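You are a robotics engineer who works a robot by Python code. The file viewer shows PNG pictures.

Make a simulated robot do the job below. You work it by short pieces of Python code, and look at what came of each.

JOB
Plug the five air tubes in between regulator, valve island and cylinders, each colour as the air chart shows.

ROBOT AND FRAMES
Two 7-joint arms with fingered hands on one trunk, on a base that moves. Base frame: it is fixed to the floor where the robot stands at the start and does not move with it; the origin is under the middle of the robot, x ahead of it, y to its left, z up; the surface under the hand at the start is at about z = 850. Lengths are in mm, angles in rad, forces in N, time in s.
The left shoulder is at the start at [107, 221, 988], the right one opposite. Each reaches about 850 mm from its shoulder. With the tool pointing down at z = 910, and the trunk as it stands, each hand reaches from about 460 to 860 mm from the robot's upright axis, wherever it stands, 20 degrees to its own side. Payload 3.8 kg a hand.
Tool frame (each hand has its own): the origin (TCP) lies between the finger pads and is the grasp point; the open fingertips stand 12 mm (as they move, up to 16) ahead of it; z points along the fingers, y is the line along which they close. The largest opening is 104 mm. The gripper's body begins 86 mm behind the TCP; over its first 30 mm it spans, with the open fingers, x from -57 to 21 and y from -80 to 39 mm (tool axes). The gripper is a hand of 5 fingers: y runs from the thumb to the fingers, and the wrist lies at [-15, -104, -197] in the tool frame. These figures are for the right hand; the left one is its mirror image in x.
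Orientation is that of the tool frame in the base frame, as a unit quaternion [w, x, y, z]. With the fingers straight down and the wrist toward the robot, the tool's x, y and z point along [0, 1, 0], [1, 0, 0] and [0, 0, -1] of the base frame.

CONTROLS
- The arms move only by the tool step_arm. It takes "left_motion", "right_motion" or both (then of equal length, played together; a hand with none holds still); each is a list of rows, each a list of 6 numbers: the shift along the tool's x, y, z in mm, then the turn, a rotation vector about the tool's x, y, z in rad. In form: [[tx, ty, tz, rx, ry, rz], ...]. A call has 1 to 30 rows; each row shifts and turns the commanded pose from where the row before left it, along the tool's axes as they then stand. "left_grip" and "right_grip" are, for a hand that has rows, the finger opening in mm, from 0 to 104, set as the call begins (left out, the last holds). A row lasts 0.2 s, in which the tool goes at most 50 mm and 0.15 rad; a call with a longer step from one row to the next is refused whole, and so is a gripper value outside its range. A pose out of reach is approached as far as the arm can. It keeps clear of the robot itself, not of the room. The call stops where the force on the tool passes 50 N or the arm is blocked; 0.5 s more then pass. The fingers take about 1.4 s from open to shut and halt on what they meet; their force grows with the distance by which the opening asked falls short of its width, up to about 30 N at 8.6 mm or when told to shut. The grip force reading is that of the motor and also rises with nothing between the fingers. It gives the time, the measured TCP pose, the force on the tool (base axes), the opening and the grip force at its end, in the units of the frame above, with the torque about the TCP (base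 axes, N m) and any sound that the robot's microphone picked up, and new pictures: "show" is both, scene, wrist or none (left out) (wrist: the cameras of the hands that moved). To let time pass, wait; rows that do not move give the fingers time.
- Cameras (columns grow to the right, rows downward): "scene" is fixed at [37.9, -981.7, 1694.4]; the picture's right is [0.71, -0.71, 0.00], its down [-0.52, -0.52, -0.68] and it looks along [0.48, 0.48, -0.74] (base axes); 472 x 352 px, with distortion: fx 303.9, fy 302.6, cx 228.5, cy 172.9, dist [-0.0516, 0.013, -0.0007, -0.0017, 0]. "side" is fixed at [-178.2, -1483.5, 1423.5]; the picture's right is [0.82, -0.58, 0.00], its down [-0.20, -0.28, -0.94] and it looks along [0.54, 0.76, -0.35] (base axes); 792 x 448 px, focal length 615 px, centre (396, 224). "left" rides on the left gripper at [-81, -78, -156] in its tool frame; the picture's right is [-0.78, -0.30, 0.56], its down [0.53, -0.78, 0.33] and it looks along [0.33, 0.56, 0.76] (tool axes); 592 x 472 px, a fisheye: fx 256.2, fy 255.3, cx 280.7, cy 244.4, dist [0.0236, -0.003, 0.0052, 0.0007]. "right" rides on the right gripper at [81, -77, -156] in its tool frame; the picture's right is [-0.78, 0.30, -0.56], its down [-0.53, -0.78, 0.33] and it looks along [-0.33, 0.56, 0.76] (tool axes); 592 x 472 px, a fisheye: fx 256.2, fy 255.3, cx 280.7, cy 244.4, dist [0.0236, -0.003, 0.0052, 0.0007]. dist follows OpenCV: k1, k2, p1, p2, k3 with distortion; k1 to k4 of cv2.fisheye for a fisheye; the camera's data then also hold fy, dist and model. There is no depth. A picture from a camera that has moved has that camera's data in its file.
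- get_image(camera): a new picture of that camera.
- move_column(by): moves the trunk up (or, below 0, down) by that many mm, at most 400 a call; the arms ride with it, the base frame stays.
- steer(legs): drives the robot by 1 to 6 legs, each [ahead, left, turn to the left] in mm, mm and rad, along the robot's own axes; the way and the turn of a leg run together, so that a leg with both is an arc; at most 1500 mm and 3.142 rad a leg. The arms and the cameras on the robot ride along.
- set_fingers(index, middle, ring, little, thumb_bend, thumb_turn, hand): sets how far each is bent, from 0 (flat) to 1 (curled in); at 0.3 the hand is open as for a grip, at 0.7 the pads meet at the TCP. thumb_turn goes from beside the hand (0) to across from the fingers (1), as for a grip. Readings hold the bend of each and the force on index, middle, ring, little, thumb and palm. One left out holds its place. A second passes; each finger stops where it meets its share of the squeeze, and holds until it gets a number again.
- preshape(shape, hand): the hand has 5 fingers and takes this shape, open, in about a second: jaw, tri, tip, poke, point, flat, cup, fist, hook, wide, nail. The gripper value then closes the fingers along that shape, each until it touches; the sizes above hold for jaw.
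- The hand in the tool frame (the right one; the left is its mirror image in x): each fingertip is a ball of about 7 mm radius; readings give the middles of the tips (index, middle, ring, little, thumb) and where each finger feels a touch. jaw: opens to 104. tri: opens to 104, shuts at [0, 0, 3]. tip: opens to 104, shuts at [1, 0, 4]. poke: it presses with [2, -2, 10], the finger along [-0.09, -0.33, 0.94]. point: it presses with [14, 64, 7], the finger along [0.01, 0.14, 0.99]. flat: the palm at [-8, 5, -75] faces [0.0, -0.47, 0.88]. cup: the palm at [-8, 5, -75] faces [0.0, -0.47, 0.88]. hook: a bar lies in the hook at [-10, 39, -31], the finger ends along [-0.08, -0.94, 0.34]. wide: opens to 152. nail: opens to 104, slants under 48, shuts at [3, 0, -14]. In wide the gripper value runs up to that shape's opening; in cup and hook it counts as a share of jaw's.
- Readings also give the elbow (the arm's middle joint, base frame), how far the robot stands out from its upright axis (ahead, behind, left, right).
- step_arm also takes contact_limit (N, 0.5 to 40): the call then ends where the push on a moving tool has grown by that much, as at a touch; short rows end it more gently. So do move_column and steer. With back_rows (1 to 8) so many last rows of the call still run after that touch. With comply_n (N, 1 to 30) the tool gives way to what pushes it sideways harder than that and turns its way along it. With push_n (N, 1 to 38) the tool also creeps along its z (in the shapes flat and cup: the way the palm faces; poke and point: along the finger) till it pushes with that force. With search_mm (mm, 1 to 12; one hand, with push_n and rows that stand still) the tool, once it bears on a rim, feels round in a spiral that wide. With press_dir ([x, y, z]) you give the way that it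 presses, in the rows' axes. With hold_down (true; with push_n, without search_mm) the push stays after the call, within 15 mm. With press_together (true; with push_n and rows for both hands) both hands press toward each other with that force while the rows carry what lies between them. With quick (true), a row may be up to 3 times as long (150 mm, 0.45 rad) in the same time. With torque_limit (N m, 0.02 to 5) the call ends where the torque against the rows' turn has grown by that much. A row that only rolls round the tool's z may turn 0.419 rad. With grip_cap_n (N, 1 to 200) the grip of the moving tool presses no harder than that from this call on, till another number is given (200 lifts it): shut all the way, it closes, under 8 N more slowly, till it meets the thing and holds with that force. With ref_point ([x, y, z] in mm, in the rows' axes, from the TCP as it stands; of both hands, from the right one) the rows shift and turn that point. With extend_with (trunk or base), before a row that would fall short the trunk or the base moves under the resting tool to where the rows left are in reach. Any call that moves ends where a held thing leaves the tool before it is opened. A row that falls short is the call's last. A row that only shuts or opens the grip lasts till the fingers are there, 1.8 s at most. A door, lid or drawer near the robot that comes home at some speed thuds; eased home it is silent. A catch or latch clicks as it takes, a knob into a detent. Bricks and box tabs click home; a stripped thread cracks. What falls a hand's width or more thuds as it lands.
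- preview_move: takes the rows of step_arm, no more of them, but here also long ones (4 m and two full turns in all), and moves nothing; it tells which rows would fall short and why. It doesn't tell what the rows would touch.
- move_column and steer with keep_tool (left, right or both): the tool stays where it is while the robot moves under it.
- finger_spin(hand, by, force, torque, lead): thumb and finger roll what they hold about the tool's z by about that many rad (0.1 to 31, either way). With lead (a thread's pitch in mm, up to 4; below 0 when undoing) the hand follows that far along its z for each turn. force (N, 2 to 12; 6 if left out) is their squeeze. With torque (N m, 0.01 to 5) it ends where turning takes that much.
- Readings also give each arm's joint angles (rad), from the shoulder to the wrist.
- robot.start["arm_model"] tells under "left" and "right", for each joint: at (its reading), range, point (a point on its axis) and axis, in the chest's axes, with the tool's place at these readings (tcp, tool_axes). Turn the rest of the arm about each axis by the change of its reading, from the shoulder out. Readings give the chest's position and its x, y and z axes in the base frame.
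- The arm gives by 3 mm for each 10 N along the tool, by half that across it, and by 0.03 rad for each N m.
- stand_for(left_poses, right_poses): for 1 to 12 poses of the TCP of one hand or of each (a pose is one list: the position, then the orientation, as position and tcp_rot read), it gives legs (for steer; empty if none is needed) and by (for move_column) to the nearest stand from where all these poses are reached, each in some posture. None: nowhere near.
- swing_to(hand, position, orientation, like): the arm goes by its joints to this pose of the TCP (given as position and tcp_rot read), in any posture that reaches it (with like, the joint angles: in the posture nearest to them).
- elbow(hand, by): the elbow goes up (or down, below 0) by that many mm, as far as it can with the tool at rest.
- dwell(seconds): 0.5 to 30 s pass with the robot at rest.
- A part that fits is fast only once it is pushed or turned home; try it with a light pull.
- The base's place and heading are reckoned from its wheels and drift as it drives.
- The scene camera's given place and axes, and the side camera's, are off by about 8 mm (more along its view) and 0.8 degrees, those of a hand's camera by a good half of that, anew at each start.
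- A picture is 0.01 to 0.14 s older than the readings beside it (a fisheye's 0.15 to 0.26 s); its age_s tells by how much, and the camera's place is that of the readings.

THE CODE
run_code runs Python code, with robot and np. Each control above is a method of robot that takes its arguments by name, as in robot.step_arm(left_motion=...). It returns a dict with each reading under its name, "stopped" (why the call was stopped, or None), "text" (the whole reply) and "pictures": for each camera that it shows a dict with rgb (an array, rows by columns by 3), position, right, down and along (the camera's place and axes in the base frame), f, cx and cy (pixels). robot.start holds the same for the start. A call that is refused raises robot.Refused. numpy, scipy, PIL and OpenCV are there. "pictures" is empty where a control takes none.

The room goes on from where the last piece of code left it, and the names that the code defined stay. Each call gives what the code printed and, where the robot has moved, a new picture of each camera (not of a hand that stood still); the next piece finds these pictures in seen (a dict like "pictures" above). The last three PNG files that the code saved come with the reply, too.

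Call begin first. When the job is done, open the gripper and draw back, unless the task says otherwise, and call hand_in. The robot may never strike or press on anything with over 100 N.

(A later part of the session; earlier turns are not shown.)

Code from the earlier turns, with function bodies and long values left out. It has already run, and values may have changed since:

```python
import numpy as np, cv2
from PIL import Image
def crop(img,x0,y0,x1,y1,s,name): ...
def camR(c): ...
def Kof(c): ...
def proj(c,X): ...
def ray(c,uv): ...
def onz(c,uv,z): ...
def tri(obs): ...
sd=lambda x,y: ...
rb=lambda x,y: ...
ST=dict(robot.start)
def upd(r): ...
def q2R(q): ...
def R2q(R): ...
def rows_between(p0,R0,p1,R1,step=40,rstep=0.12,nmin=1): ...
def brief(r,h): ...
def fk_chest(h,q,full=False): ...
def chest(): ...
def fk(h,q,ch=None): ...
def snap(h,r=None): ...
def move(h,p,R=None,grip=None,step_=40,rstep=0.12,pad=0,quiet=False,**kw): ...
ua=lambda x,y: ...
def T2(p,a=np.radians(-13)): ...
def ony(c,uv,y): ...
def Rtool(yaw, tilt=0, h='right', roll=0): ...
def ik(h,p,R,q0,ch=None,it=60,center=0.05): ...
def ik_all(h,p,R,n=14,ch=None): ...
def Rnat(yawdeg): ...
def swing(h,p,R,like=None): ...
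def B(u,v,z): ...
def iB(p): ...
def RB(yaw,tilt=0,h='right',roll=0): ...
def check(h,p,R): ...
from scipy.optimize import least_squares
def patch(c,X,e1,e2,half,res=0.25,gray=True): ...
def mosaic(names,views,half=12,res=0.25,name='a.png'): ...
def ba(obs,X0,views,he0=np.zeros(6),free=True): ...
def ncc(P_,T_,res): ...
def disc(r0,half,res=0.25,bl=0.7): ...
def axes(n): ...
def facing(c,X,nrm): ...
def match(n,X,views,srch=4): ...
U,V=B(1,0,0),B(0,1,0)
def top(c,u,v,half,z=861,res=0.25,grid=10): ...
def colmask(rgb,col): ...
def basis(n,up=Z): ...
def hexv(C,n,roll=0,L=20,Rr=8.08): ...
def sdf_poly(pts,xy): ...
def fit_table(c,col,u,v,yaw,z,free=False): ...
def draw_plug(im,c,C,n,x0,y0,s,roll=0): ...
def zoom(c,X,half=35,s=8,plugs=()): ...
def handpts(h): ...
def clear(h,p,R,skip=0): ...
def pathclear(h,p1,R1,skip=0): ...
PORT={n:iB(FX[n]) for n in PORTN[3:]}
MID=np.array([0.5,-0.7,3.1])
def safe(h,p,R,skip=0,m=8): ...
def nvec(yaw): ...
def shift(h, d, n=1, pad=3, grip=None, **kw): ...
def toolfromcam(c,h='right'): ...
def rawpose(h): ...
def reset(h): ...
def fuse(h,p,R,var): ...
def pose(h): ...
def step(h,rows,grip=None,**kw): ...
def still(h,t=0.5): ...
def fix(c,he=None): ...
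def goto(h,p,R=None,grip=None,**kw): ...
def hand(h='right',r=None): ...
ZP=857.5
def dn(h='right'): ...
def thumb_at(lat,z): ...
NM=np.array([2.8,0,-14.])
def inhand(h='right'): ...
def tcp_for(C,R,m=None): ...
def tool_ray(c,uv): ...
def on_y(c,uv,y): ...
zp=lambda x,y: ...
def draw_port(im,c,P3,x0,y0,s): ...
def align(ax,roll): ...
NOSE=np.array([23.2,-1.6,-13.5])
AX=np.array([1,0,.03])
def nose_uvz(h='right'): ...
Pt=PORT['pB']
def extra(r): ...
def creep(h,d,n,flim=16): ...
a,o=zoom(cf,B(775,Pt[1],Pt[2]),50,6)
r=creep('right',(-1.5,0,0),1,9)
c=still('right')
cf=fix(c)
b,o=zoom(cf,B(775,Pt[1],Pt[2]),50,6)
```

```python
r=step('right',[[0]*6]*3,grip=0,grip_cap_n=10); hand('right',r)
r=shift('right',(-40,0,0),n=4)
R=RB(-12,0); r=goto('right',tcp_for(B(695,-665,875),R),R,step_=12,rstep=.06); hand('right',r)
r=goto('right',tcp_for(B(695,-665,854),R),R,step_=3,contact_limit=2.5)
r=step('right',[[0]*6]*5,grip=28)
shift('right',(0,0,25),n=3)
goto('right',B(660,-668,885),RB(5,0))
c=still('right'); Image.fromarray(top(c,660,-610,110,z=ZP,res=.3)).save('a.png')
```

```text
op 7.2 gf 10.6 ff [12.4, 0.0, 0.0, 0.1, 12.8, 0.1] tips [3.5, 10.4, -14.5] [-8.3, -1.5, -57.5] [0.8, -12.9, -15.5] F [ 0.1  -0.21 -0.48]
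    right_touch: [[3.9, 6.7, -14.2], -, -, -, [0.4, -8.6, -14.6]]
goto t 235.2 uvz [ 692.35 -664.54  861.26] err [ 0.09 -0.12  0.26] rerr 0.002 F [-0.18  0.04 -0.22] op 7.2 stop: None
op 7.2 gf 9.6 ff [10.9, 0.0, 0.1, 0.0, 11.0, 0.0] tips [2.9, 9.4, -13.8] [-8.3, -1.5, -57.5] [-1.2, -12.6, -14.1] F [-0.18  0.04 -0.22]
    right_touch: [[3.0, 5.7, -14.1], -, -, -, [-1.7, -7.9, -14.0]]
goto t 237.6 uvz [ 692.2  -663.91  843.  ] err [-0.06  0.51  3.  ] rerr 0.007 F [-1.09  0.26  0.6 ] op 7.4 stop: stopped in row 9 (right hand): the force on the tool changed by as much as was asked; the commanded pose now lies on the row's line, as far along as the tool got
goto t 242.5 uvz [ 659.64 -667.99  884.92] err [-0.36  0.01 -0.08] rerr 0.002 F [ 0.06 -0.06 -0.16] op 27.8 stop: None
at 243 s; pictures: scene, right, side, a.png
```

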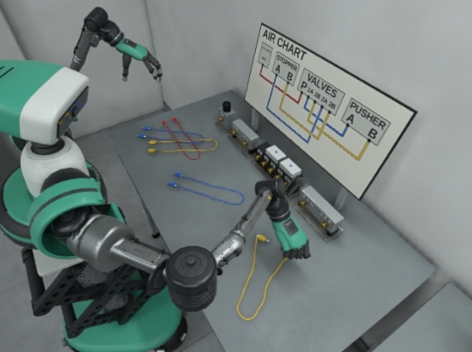

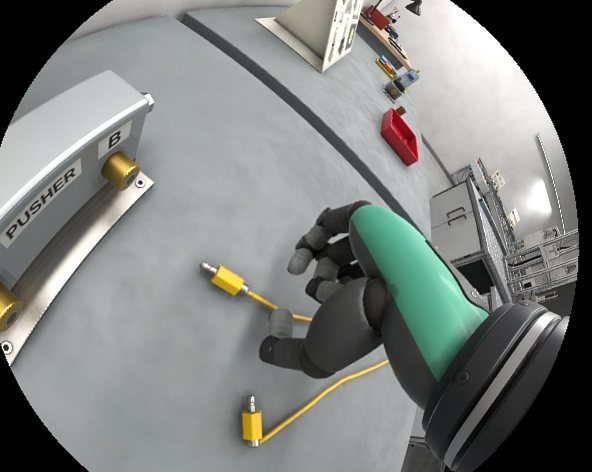

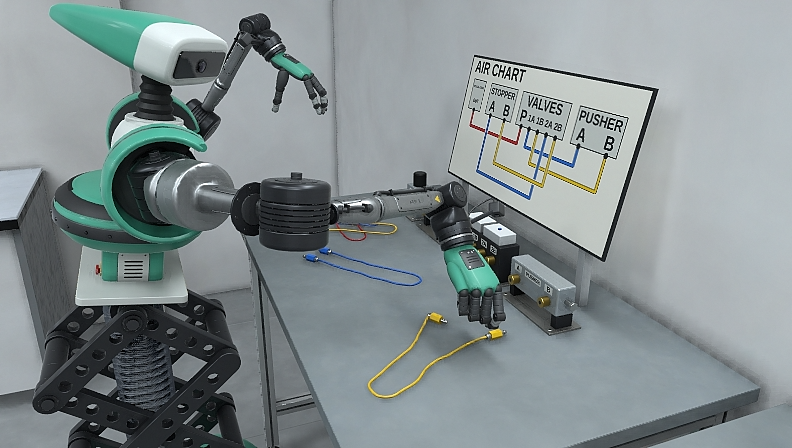

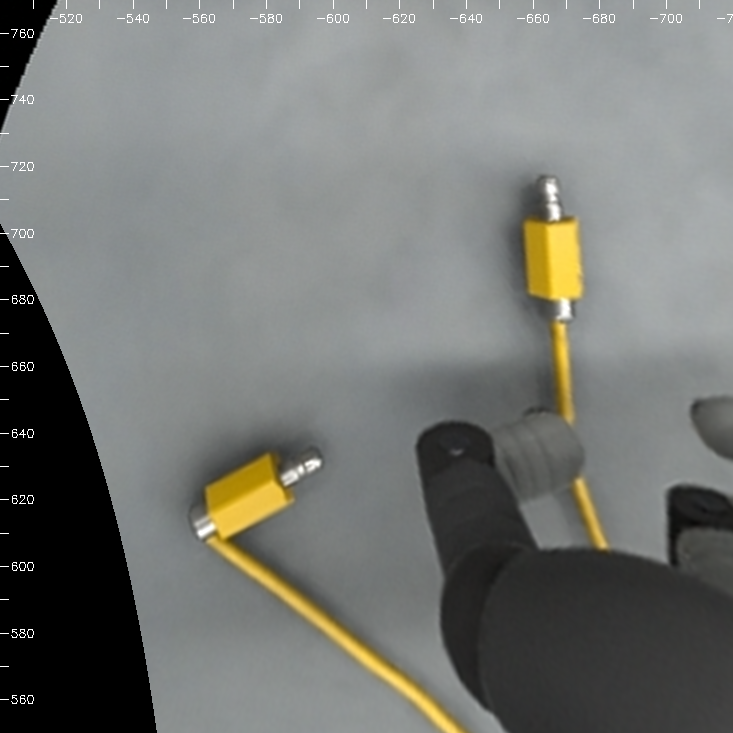

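```python
def hexv(C,n,roll=0,L=22,Rr=8.08):
    n,a,b=basis(n); t=roll+np.arange(6)*np.pi/3; ring=Rr*(np.cos(t)[:,None]*a+np.sin(t)[:,None]*b)
    return np.vstack([C+n*L/2+ring,C-n*L/2+ring])
def fit_table(c,col,u,v,yaw,z=857.3):
    c=fix(c); m=colmask(c['rgb'],col); x=np.array([u,v,yaw],float)
    for it in range(3):
        C=B(x[0],x[1],z); p0=proj(c,C)[0]; rad=17*256/np.linalg.norm(C-c['position'])*1.1
        yy,xx=np.mgrid[0:m.shape[0],0:m.shape[1]]; sel=np.hypot(xx-p0[0],yy-p0[1])<rad; xy=np.c_[xx[sel],yy[sel]].astype(float); mm=m[sel]
        mm=np.clip(mm/max(np.percentile(mm,75),.2),0,1)
        def res(y):
            d=sdf_poly(proj(c,hexv(B(y[0],y[1],z),nvec(y[2]),0,22.3,8.2)),xy)
            return 1/(1+np.exp(np.clip(d/(1.5 if it==0 else .45),-30,30)))-mm
        x=least_squares(res,x,loss='soft_l1',f_scale=0.3,x_scale=[1,1,5]).x
    return x
def pick(u,v,yaw,h='right',op=26,cap=14,ax=0.0):
    R=RB(yaw,0,h); nm=NM*([1,1,1] if h=='right' else [-1,1,1]); C=B(u,v,858)+nvec(yaw)*ax; p=C-R@nm
    r=goto(h,p+[0,0,20],R,grip=op,step_=25)
    if r['stopped']: return r
    r=goto(h,p-[0,0,4],R,contact_limit=2.5,step_=3); z=pose(h)[0][2]
    if z>845.5:
        print('TOO HIGH',z); hand(h,r); return r
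    r=step(h,[[0]*6]*3,push_n=3)
    r=step(h,[[0]*6]*8,grip=0,push_n=3,grip_cap_n=5); hand(h,r)
    r=shift(h,(0,0,18),n=3,pad=1)
    for cp in (9,cap):
        if r['stopped']: break
        r=step(h,[[0]*6]*5,grip=0,grip_cap_n=cp)
    hand(h,r); return r
def draw_plug(im,c,C,n,x0,y0,s,roll=0):
    pp=lambda X:[tuple(np.round(((q-[x0,y0])+.5)*s-.5).astype(int)) for q in proj(c,X)]
    if roll is not None:
        hv=pp(hexv(C,n,roll))
        for i in range(6):
            for a,b in((i,(i+1)%6),(6+i,6+(i+1)%6),(i,i+6)): cv2.line(im,hv[a],hv[b],(255,0,255),1)
    ax=pp([C-n*18.5,C+n*24.5,C+n*21,C-n*15]); cv2.line(im,ax[0],ax[1],(0,255,0),1)
    for k,rr in((2,3.5),(3,4.8)): cv2.circle(im,ax[k],int(rr*256/np.linalg.norm(C-c['position'])*s),(0,255,0),1)
def held_view(h='right'):
    global ZP_,c
    c=still(h); t=c['tips']; m=(t[0]+t[4])/2; p,R=pose(h); print('tips mid',m,'dx',t[0][0]-t[4][0])
    sg=1 if h=='right' else -1
    im,ZP_=zoom(fix(c),p+R@m,36,8,[(p+R@m,sg*R[:,0],None)]); return im,m
def zp(x,y): x0,y0,s=ZP_; return ((x+.5)/s-.5+x0,(y+.5)/s-.5+y0)
f=fit_table(c,'y',692,-666,4); print(f, fit_table(c,'y',621,-575,-58))
r=pick(*f)
if not r['stopped']:
    R=RB(0,0,roll=20); C=B(786.6-24.5-25,PORT['pB'][1],900.7)
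    shift('right',(0,0,20),n=2,pad=0); r=goto('right',tcp_for(C,R),R,step_=15,rstep=.06); hand('right',r)
im,m=held_view(); Image.fromarray(im).save('a.png')
```

```text
[ 692.74 -665.74    3.96] [ 621.33 -574.29  -59.13]
goto t 243.9 uvz [ 690.2  -666.13  864.11] err [ 0.25 -0.2   0.11] rerr 0.002 F [ 0.2  -0.01 -0.21] op 26.5 stop: None
goto t 246.4 uvz [ 689.88 -665.39  844.  ] err [-0.07  0.54  4.  ] rerr 0.005 F [1.89 0.24 1.2 ] op 26.5 stop: stopped in row 10 (right hand): the force on the tool changed by as much as was asked; the commanded pose now lies on the row's line, as far along as the tool got
op 12.4 gf 5.3 ff [7.0, 0.1, 0.0, 0.0, 4.9, 0.0] tips [3.0, 12.3, -14.4] [-8.1, -3.2, -56.9] [2.8, -13.9, -15.4] F [ 0.11 -0.38  2.99]
    right_touch: [[3.7, 10.9, -11.6], -, -, -, [3.5, -9.1, -14.0]]
op 8.5 gf 13.9 ff [11.3, 0.0, 0.0, 0.0, 11.3, 0.1] tips [4.2, 10.4, -14.2] [-8.3, -2.5, -57.5] [3.4, -13.9, -15.4] F [ 0.32  0.04 -0.13]
    right_touch: [[4.0, 6.0, -14.9], -, -, -, [2.9, -9.0, -13.4]]
goto t 255.2 uvz [ 734.22 -655.18  887.4 ] err [-0.08  0.33 -0.14] rerr 0.003 F [ 0.64 -0.25 -0.25] op 8.4 stop: None
op 8.4 gf 14.0 ff [12.3, 0.1, 0.0, 0.1, 12.2, 0.0] tips [4.2, 10.4, -14.2] [-7.8, -3.4, -59.1] [3.4, -13.9, -15.4] F [ 0.64 -0.25 -0.25]
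    right_touch: [[4.4, 6.4, -15.4], -, -, -, [3.4, -9.1, -14.5]]
tips mid [  3.8   -1.75 -14.8 ] dx 0.8000000000000003
at 256 s; pictures: scene, right, side, a.png
```

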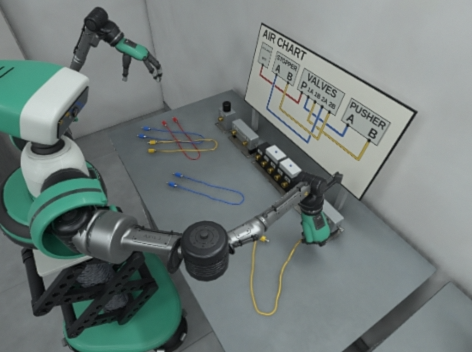

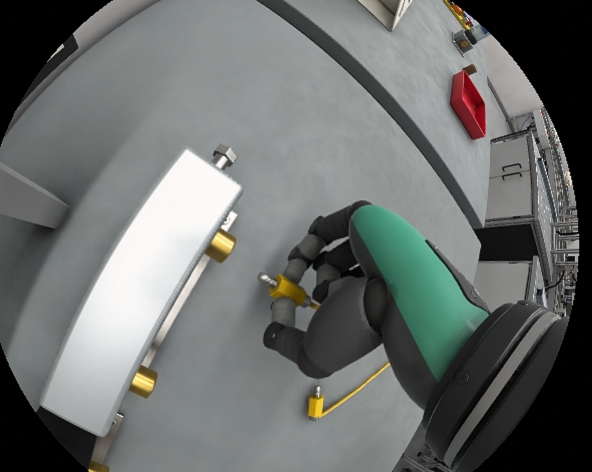

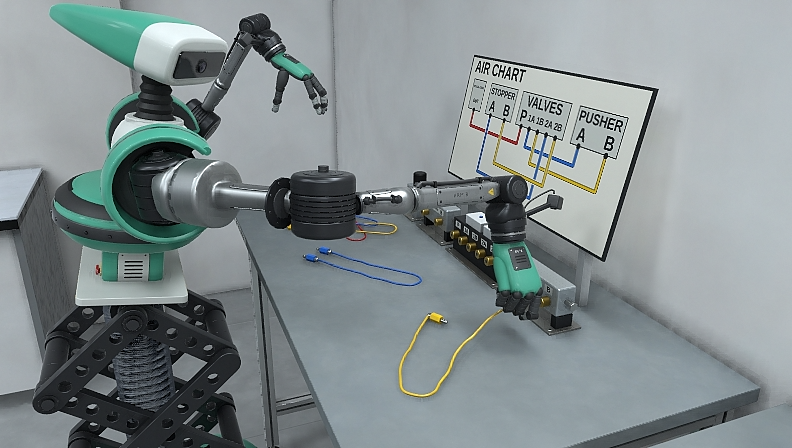

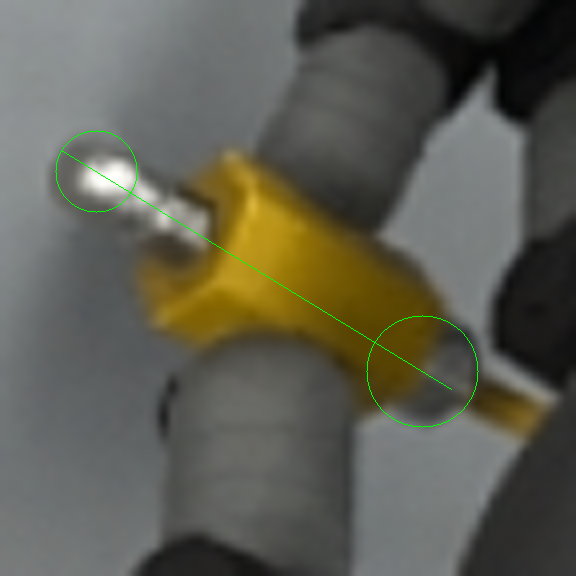

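```python
def set_held(m,nose_px,fer_px,h='right'):
    global NOSE,AX
    a=on_y(c,zp(*nose_px),m[1]); b=on_y(c,zp(*fer_px),m[1])
    # split the nose's offset between pitch and yaw: least deviation from the nominal line
    o,d=tool_ray(c,zp(*nose_px)); sg=1 if h=='right' else -1
    t=np.linalg.lstsq(d[1:,None]*np.array([[1.5],[1]]),(m[1:]-o[1:])*[1.5,1],rcond=None)[0][0]; a2=o+d*t
    NOSE=a2; AX=(a-b)/np.linalg.norm(a-b); AX2=(a2-m)/np.linalg.norm(a2-m); AX=(AX+AX2)/2
    print('nose',a,a2,'fer',b,'ax',AX)
def start_in(name,roll,h='right',flim=6.5,dv=0,dz=0):
    Pt=PORT[name]+[0,dv,dz]; R=align(AX,roll)
    goto(h,B(Pt[0]-12,Pt[1],Pt[2])-R@NOSE,R,step_=10); still(h)
    goto(h,B(Pt[0]-6.5,Pt[1],Pt[2])-R@NOSE,R,step_=10); still(h); print('nose',nose_uvz())
    p,_=pose(h); d=Pt-nose_uvz(); shift(h,(3,d[1],d[2]))
    return creep(h,(1.5,0,0),10,flim)
set_held(m,(94,178),(428,372))
r=start_in('pB',20)
def port_view(name,h='right',half=50,s=6):
    global c
    c=still(h); cf=fix(c); Pt=PORT[name]; b,o=zoom(cf,B(775,Pt[1],Pt[2]),half,s); draw_port(b,cf,Pt,*o); return b
Image.fromarray(port_view('pB')).save('a.png')
```

```text
nose [ 24.23  -1.75 -13.66] [ 24.53  -2.12 -14.37] fer [-11.49  -1.75 -15.28] ax [ 1.   -0.01  0.03]
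goto t 257.0 uvz [ 750.88 -657.19  885.41] err [ 0.34 -0.3  -0.38] rerr 0.001 F [ 0.37 -0.16 -0.45] op 8.4 stop: None
goto t 258.1 uvz [ 755.85 -657.11  885.61] err [-0.19 -0.21 -0.18] rerr 0.001 F [-0.22 -0.35 -0.37] op 8.4 stop: None
nose [ 779.68 -660.51  900.33]
[ 784.52 -660.    901.08] F [-0.1  -0.04 -0.02] T [0.02 0.01 0.  ] op 8.4 [4.2, 10.4, -14.2] [3.4, -13.9, -15.4] []
[ 785.79 -659.7   900.18] F [-1.11 -0.54 -0.75] T [ 0.04 -0.02 -0.07] op 8.3 [4.2, 10.4, -14.2] [4.2, -13.4, -15.0] []
[ 786.85 -660.27  902.38] F [-1.91 -0.3  -0.54] T [ 0.01 -0.02  0.01] op 8.0 [4.2, 10.4, -14.2] [2.4, -13.1, -14.3] []
[ 787.32 -661.42  901.37] F [-4.27 -0.46 -1.  ] T [ 0.02 -0.07 -0.01] op 8.0 [4.2, 10.4, -14.2] [3.1, -13.0, -14.2] []
[ 790.44 -660.27  901.77] F [-4.07 -0.77 -1.  ] T [-0.02 -0.03 -0.02] op 7.9 [4.2, 10.4, -14.2] [4.5, -14.4, -15.0] []
[ 790.09 -660.97  900.77] F [-5.52  0.65 -0.41] T [ 0.01 -0.06 -0.02] op 7.9 [4.2, 10.4, -14.2] [4.0, -12.8, -14.9] []
[ 790.41 -660.99  900.17] F [-6.71 -0.68 -0.72] T [ 0.02 -0.05 -0.02] op 7.9 [4.2, 10.4, -14.2] [3.1, -12.5, -14.7] []
at 266 s; pictures: scene, right, side, a.png
```

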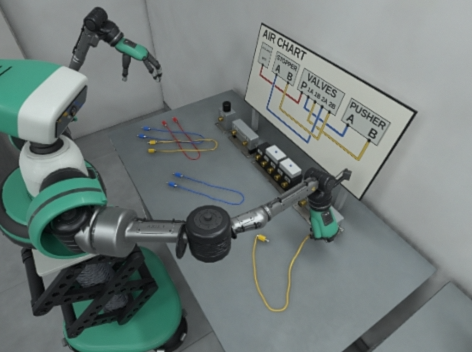

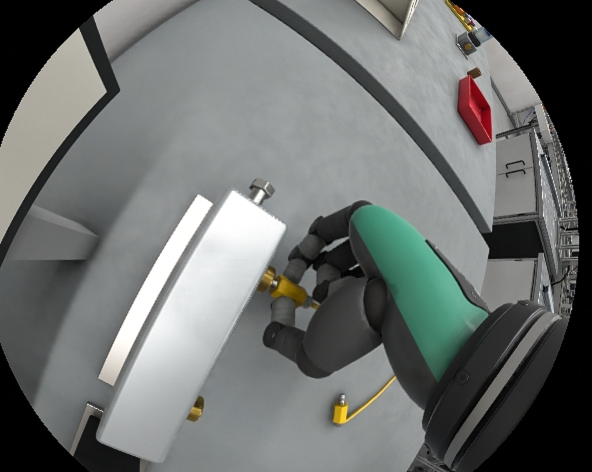

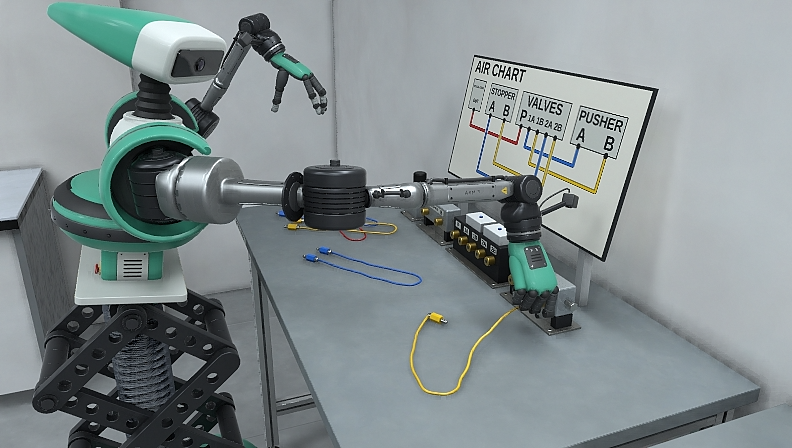

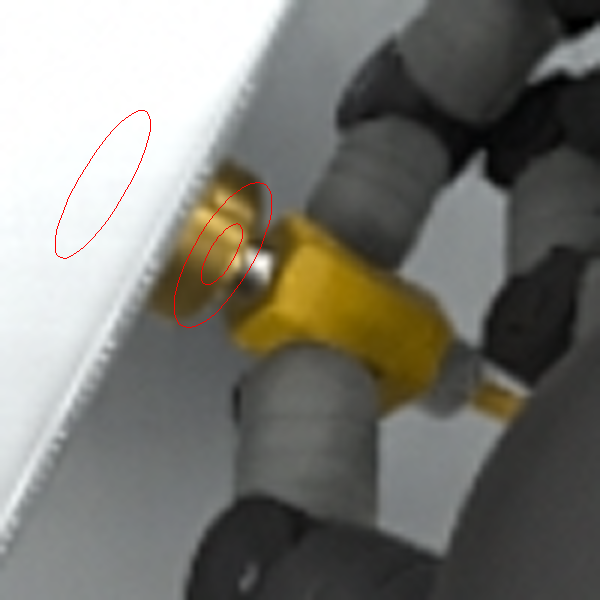

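```python
r=creep('right',(1.5,0,0),2,9)
Fu=iB(r['right_mean force'])[0]
r=creep('right',(Fu*0.36,0,0),1,30); reset('right')
a=port_view('pB')
r=step('right',[[0]*6]*5,grip=24); hand('right',r)
b=port_view('pB'); Image.fromarray(np.hstack([a,b])).save('a.png')
```

```text
[ 792.2  -661.19  901.27] F [-9.15 -0.19 -0.45] T [-0.02 -0.11 -0.05] op 7.8 [4.2, 10.4, -14.2] [3.1, -12.5, -14.7] []
[ 791.35 -661.05  900.98] F [-3.46 -0.07 -0.12] T [ 0.   -0.05  0.  ] op 7.8 [4.2, 10.4, -14.2] [3.3, -12.6, -14.9] []
op 24.7 gf 0.0 ff [0.0, 0.0, 0.0, 0.0, 0.1, 0.0] tips [1.5, 20.7, -13.6] [-9.0, -4.0, -48.0] [3.5, -19.5, -14.7] F [-0.51 -0.02  0.01]
at 271 s; pictures: scene, right, side, a.png
```

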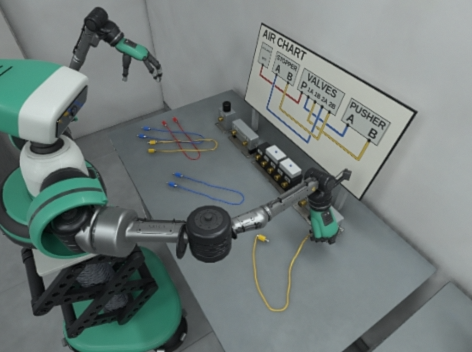

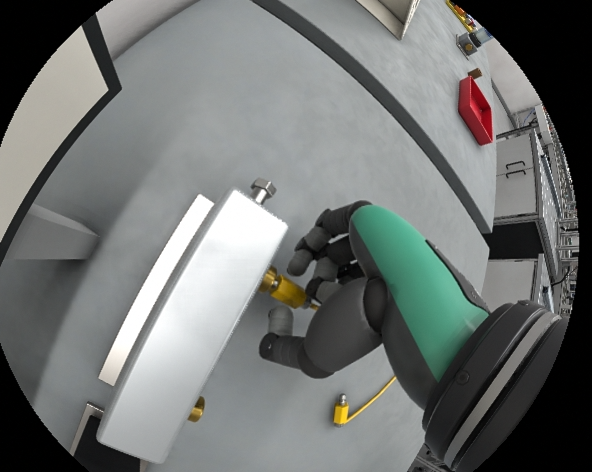

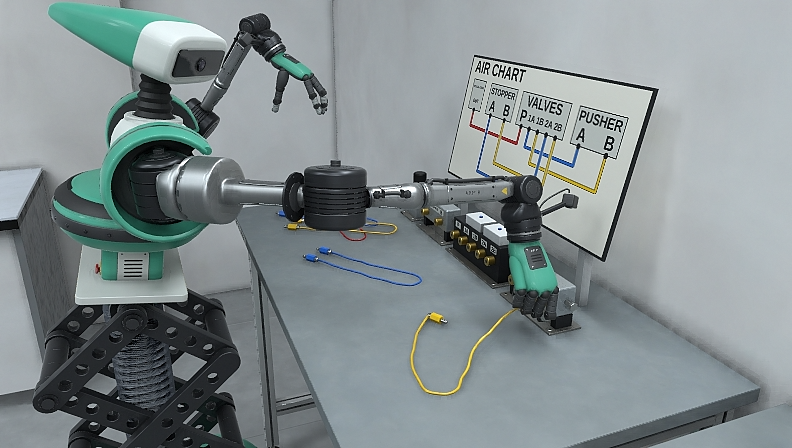

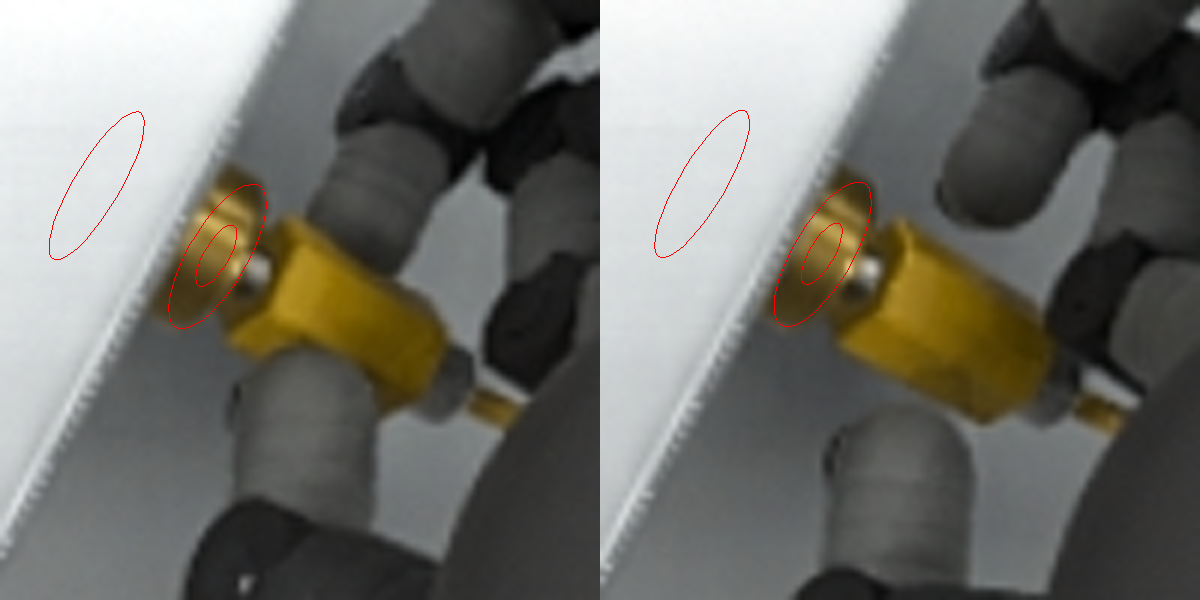

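```python
def tshift(h,d,n=1,pad=1,**kw): return step(h,[[float(a)/n for a in d]+[0,0,0]]*n+[[0.]*6]*pad,**kw)
tshift('right',(-3,0,-30),n=3)
R=RB(0,45,roll=0); p=B(715,PORT['pB'][1],945)
shift('right',(-30,0,15),n=2,pad=0); safe('right',p,R); goto('right',p,R)
upd(robot.preshape(shape='tip',hand='right')); r=step('right',[[0]*6]*7,grip=26)
def plug_at(name,gap): Pt=PORT[name]; return B(Pt[0]-gap-11,Pt[1],Pt[2])
def gap_view(name,gap,h='right',half=32,s=9,roll=None):
    global c
    c=still(h); cf=fix(c); Pt=PORT[name]; b,o=zoom(cf,B(777,Pt[1],Pt[2]),half,s,[(plug_at(name,gap),U,roll)] if gap is not None else []); draw_port(b,cf,Pt,*o); return b
a=gap_view('pB',5.5)
R=RB(0,15,roll=20); p=B(735,PORT['pB'][1]+10,935); safe('right',p,R); goto('right',p,R)
b=gap_view('pB',5.5); Image.fromarray(np.hstack([a,b])).save('a.png')
```

```text
goto t 275.0 uvz [ 715.14 -659.91  944.82] err [ 0.14  0.39 -0.18] rerr 0.002 F [-0.24  0.08  0.2 ] op 24.7 stop: None
goto t 281.5 uvz [ 735.11 -650.56  935.07] err [ 0.11 -0.26  0.07] rerr 0.001 F [-0.12 -0.08 -0.09] op 25.3 stop: None
at 282 s; pictures: scene, right, side, a.png
```

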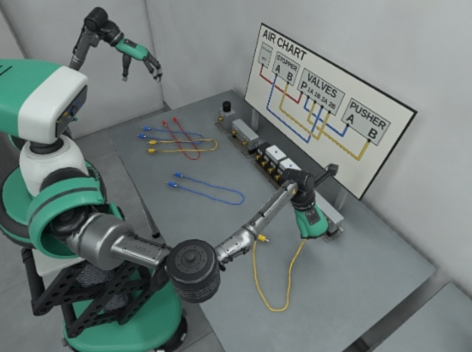

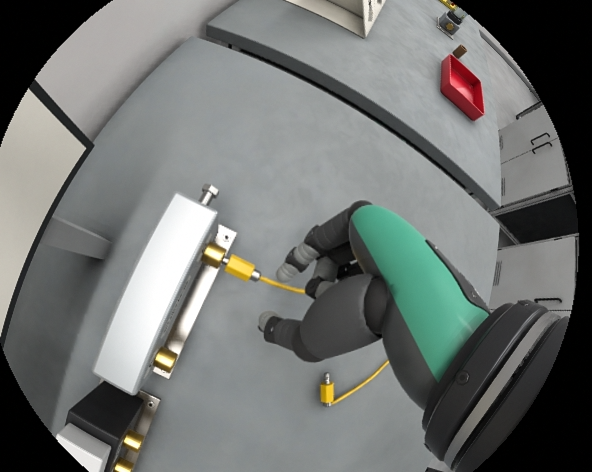

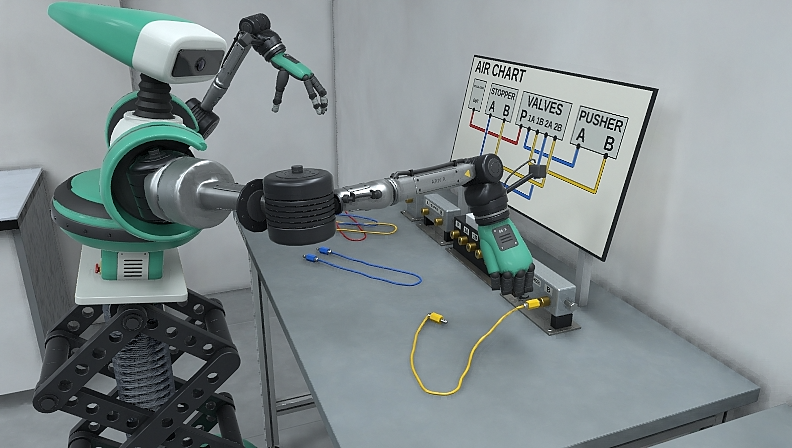

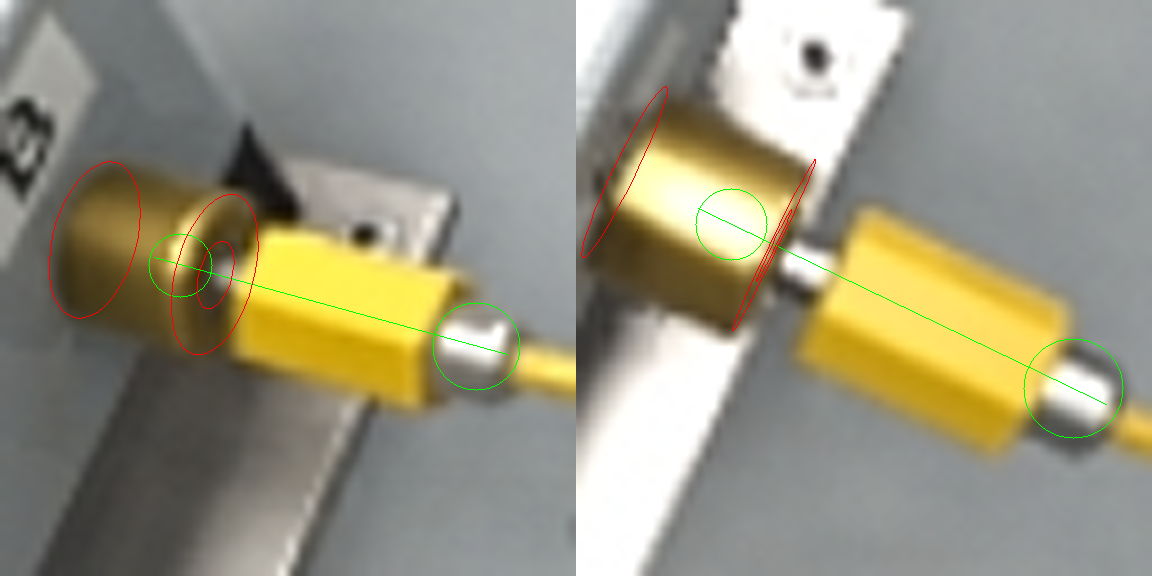

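```python
def creep2(h,d,n,flim,mid=None):
    for i in range(n):
        r=shift(h,d,pad=3); Fm=iB(r[h+'_mean force']); p,R=rawpose(h); t=np.array(r[h+'_fingertips'])
        print(iB(p+R@(t[0]+t[4])/2),'F',Fm,'op',r[h+'_opening'],t[0],t[4],r[h+'_finger forces'][0],r[h+'_finger forces'][4],extra(r))
        if r['stopped'] or np.linalg.norm(Fm)>flim or extra(r): break
    return r
R=RB(0,50,roll=15); C=plug_at('pB',5.7)-U*4; p=C-R@MID
safe('right',p+[0,0,30]-U*10,R,skip=3); goto('right',p+[0,0,30]-U*10,R); still('right'); print(clear('right',p,R,3))
r=goto('right',p,R,step_=4,contact_limit=3); a=gap_view('pB',5.7,half=40,s=7)
r=step('right',[[0]*6]*8,grip=0,grip_cap_n=10); hand('right',r)
r=step('right',[[0]*6]*6,grip=0,grip_cap_n=22); hand('right',r)
b=gap_view('pB',5.7,half=40,s=7); Image.fromarray(np.hstack([a,b])).save('a.png')
```

```text
goto t 283.9 uvz [ 752.96 -661.44  932.24] err [-0.24 -0.05  0.17] rerr 0.001 F [ 0.04 -0.1   0.22] op 25.3 stop: None
(np.float64(24.245560318809225), np.float64(46.393749039243744), np.float64(131.39374903924374))
goto t 286.5 uvz [ 763.17 -661.76  901.98] err [-0.03 -0.37 -0.09] rerr 0.001 F [-0.35  0.18  0.  ] op 25.3 stop: None
op 7.8 gf 10.1 ff [10.9, 0.0, 0.1, 0.1, 9.5, 0.1] tips [1.4, 10.2, 3.3] [-9.6, -2.0, -59.4] [-0.3, -15.9, 3.9] F [-0.54 -0.93  0.09]
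    right_touch: [[1.7, 6.0, 3.6], -, -, -, [-0.4, -9.3, 4.5]]
op 5.1 gf 21.6 ff [22.2, 0.1, 0.0, 0.1, 20.9, 0.0] tips [0.8, 10.4, 5.5] [-9.6, -2.0, -59.4] [-0.2, -13.2, 2.6] F [-1.02 -1.33  0.05]
    right_touch: [[2.3, 6.6, 3.2], -, -, -, [-1.3, -9.0, 3.4]]
at 291 s; pictures: scene, right, side, a.png
```

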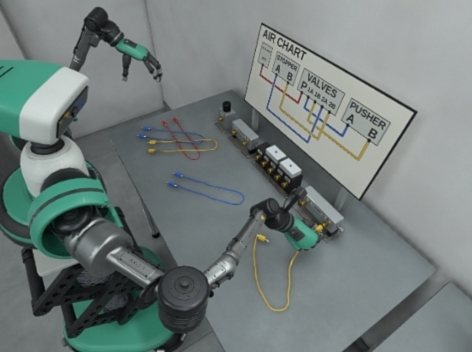

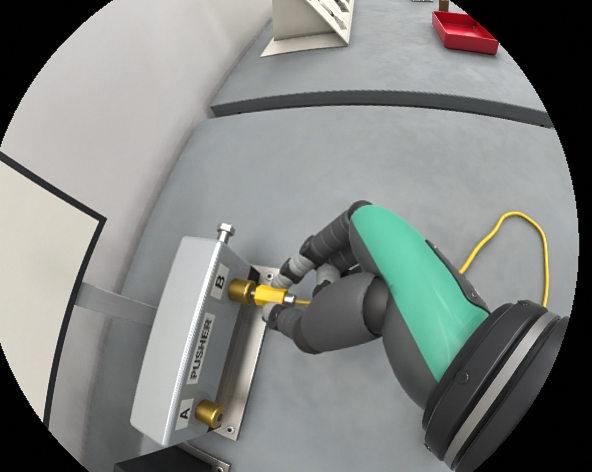

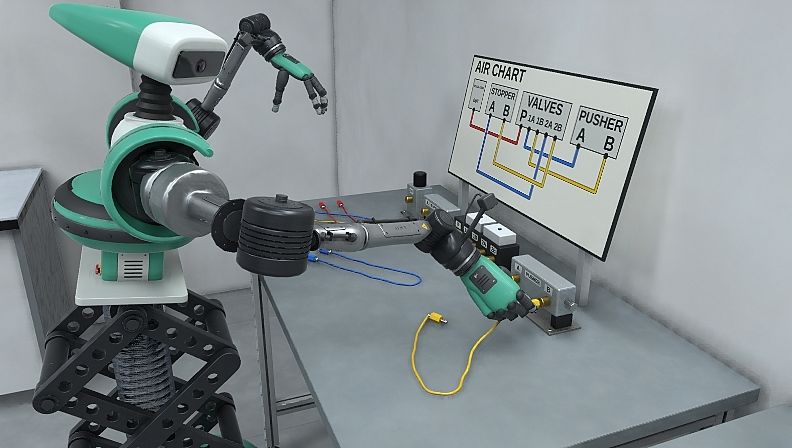

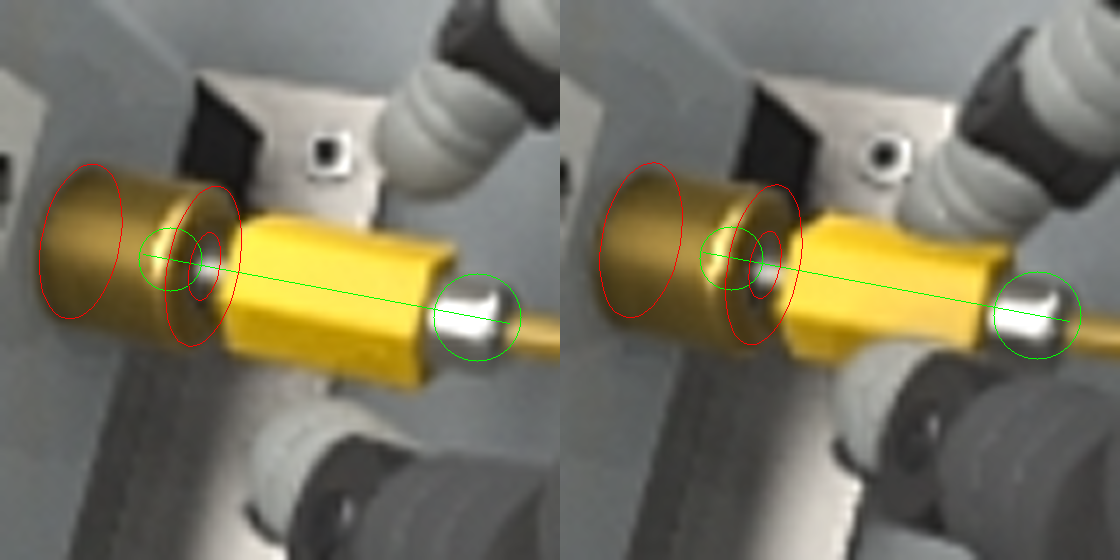

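```python
r=creep2('right',(3,0,0),1,22)
r=creep2('right',(1.5,0,0),12,22)
b=gap_view('pB',None,half=40,s=7); Image.fromarray(b).save('a.png')
```

```text
[ 768.14 -661.22  899.79] F [-4.48 -1.59  0.31] op 5.1 [ 0.8 10.4  5.5] [ -1.  -13.    3.1] 22.6 20.8 []
[ 767.27 -661.31  899.64] F [-6.34 -1.85  0.18] op 5.0 [ 0.9 10.1  3.8] [ -2.6 -12.8   2.9] 22.7 21.0 []
[ 766.66 -661.77  900.03] F [-8.75 -1.58  0.37] op 5.0 [ 0.9 10.1  3.8] [ -2.6 -12.8   2.9] 22.9 21.8 []
[ 766.68 -661.6   900.17] F [-11.37  -1.35   0.63] op 5.0 [0.4 8.6 3.9] [ -2.9 -12.4   2.2] 22.8 22.6 []
[ 767.68 -662.39  901.06] F [-12.78  -1.47   0.13] op 5.0 [0.4 8.6 3.9] [ -2.9 -12.4   2.2] 23.2 22.5 []
[ 767.16 -662.72  899.  ] F [-14.67  -1.59   0.61] op 5.1 [0.4 8.6 3.9] [ -3.6 -13.    1.8] 23.4 23.1 []
[ 768.13 -661.2   900.69] F [-16.45  -1.4    1.01] op 5.0 [0.4 8.6 3.9] [ -4.7 -12.7   1.7] 23.3 23.4 []
[ 768.37 -661.11  900.65] F [-17.13  -1.98   0.43] op 5.0 [0.4 8.6 3.9] [ -5.5 -12.9   1.6] 23.2 23.5 []
[ 768.09 -661.76  899.9 ] F [-18.42  -1.27   1.13] op 5.0 [0.4 8.6 3.9] [ -5.8 -11.8   1.6] 23.0 23.9 []
[ 770.11 -660.82  900.4 ] F [-20.29  -0.85   1.23] op 5.0 [0.4 8.6 3.9] [ -7.3 -12.4   1.7] 22.9 24.4 []
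[ 771.1 -659.5  900. ] F [-21.29  -0.12   1.14] op 5.0 [0.4 8.6 3.9] [ -7.9 -12.3   1.6] 22.7 24.7 []
[ 772.08 -662.24  899.28] F [-21.82   0.29   1.23] op 5.0 [0.4 8.6 3.9] [ -8.6 -11.2   2.3] 22.5 24.9 []
[ 772.74 -662.4   899.68] F [-22.7    0.37   2.17] op 5.1 [0.4 8.6 3.9] [ -8.6 -11.2   2.3] 22.7 24.9 []
at 304 s; pictures: scene, right, left, side, a.png
```

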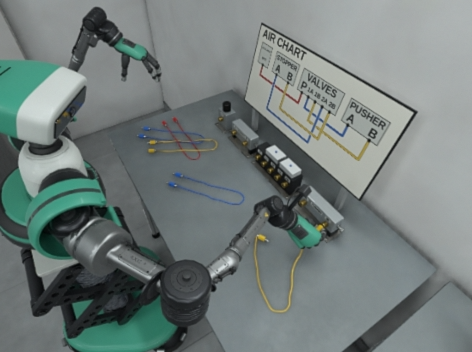

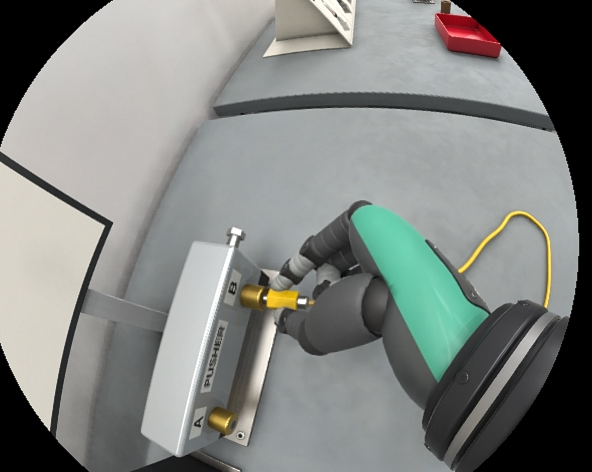

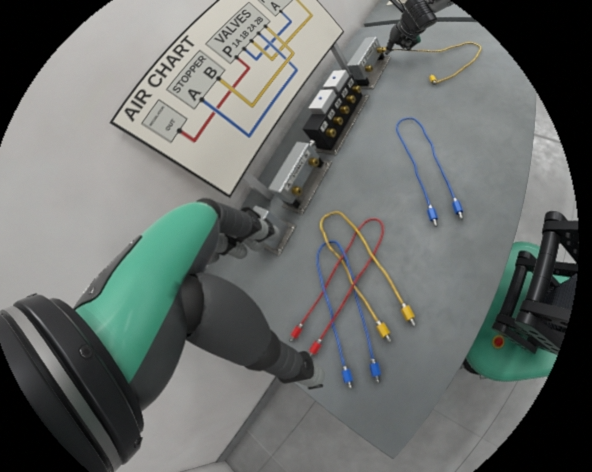

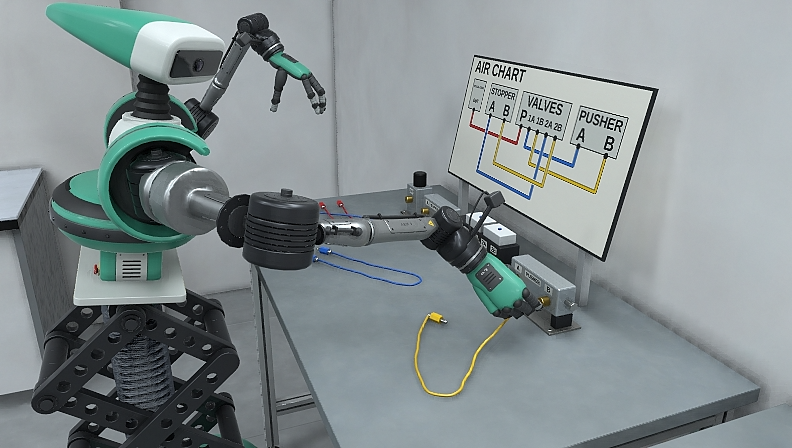

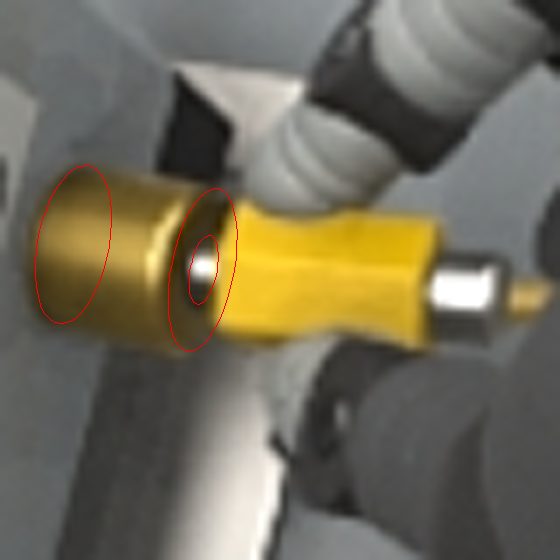

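```python
def relax(h='right',tol=2.0):
    for i in range(5):
        Fu=iB(ST[h+'_mean force'])[0]
        if abs(Fu)<tol: break
        r=shift(h,(Fu*0.42,0,0),n=2); print('relax',iB(r[h+'_mean force']))
    reset(h)
upd(robot.dwell(seconds=.5)); relax()
r=step('right',[[0]*6]*5,grip=26); reset('right'); a=gap_view('pB',4.5,half=40,s=7)
R=RB(0,72,roll=0); C=plug_at('pB',4.5)-U*4; p=C-R@MID
print(clear('right',p,R,3),check('right',p+[0,0,15],R))
Image.fromarray(a).save('a.png')
```

```text
relax [-8.22 -2.92  0.21]
relax [-1.68 -3.29  0.91]
(np.float64(6.2906459380054685), np.float64(53.74467679615793), np.float64(138.74467679615793)) every row is in reach
right fingertips at the last pose, as now bent (base frame): [[589.0, -841.0, 915.0], [544.0, -805.0, 924.0], [533.0, -800.0, 910.0], [524.0, -796.0, 901.0], [598.0, -801.0, 915.0]]
at 309 s; pictures: scene, right, left, side, a.png
```

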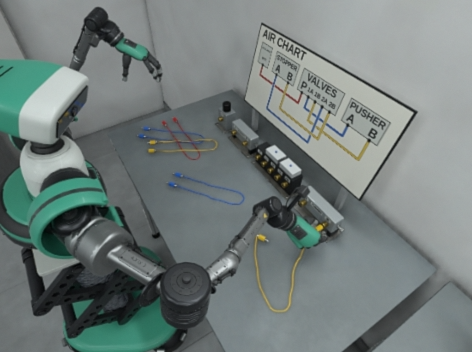

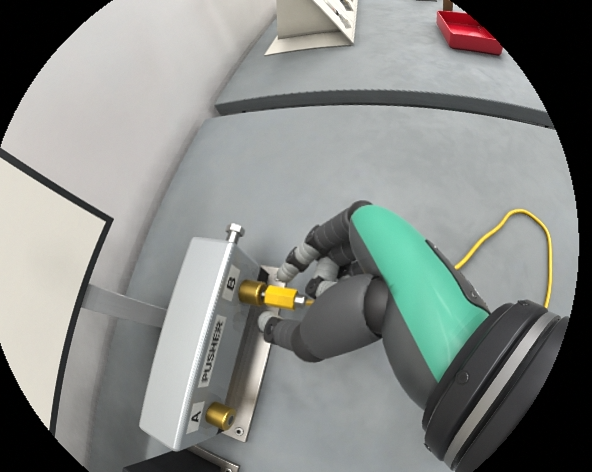

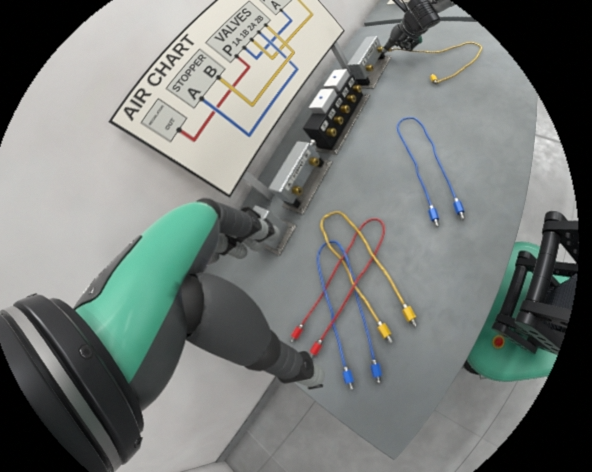

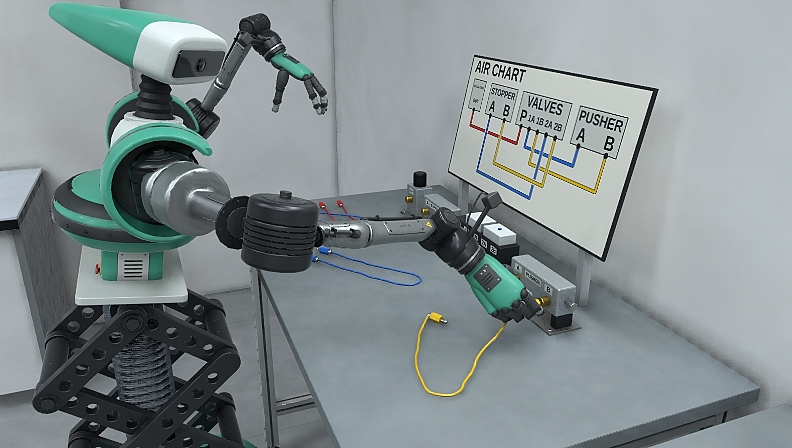

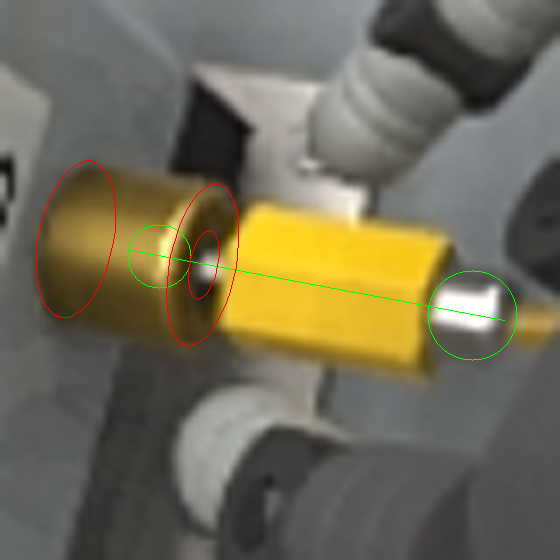

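```python
shift('right',(-8,0,25),n=3,pad=0)
R=RB(0,70,roll=6); C=plug_at('pB',4.7)-U*4.5; p=C-R@(MID+[0,-0.8,0])
goto('right',p+[0,0,28],R); still('right'); print(ST['right_joint angles'],ST['right_elbow'])
r=goto('right',p,R,step_=4,contact_limit=3); a=gap_view('pB',4.7,half=40,s=7)
if not r['stopped']:
    r=step('right',[[0]*6]*8,grip=0,grip_cap_n=10); hand('right',r)
    r=step('right',[[0]*6]*6,grip=0,grip_cap_n=26); hand('right',r)
b=gap_view('pB',4.7,half=40,s=7); Image.fromarray(np.hstack([a,b])).save('a.png')
```

```text
goto t 311.3 uvz [ 763.19 -662.18  929.39] err [-0.13 -0.33  0.26] rerr 0.001 F [-0.06 -0.1   0.33] op 27.0 stop: None
[0.885, 1.208, -0.955, 1.838, 0.003, -1.208, 3.012] [110.6, -763.4, 1041.5]
goto t 314.0 uvz [ 763.15 -661.74  900.82] err [-0.16  0.11 -0.31] rerr 0.001 F [-0.13  0.06  0.6 ] op 27.0 stop: None
op 7.2 gf 9.2 ff [10.3, 0.0, 0.1, 0.1, 10.1, 0.0] tips [1.3, 9.7, 3.7] [-7.8, -2.2, -58.0] [-0.5, -13.1, 3.6] F [-0.07 -0.19  0.87]
    right_touch: [[1.1, 6.5, 4.5], -, -, -, [0.2, -8.2, 3.3]]
op 5.6 gf 25.7 ff [24.9, 0.0, 0.0, 0.0, 25.1, 0.0] tips [1.3, 9.7, 3.7] [-8.6, -2.0, -58.8] [0.6, -11.9, 2.9] F [-0.12 -0.23  0.56]
    right_touch: [[0.8, 7.6, 3.8], -, -, -, [-0.4, -7.4, 3.5]]
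at 319 s; pictures: scene, right, side, a.png
```

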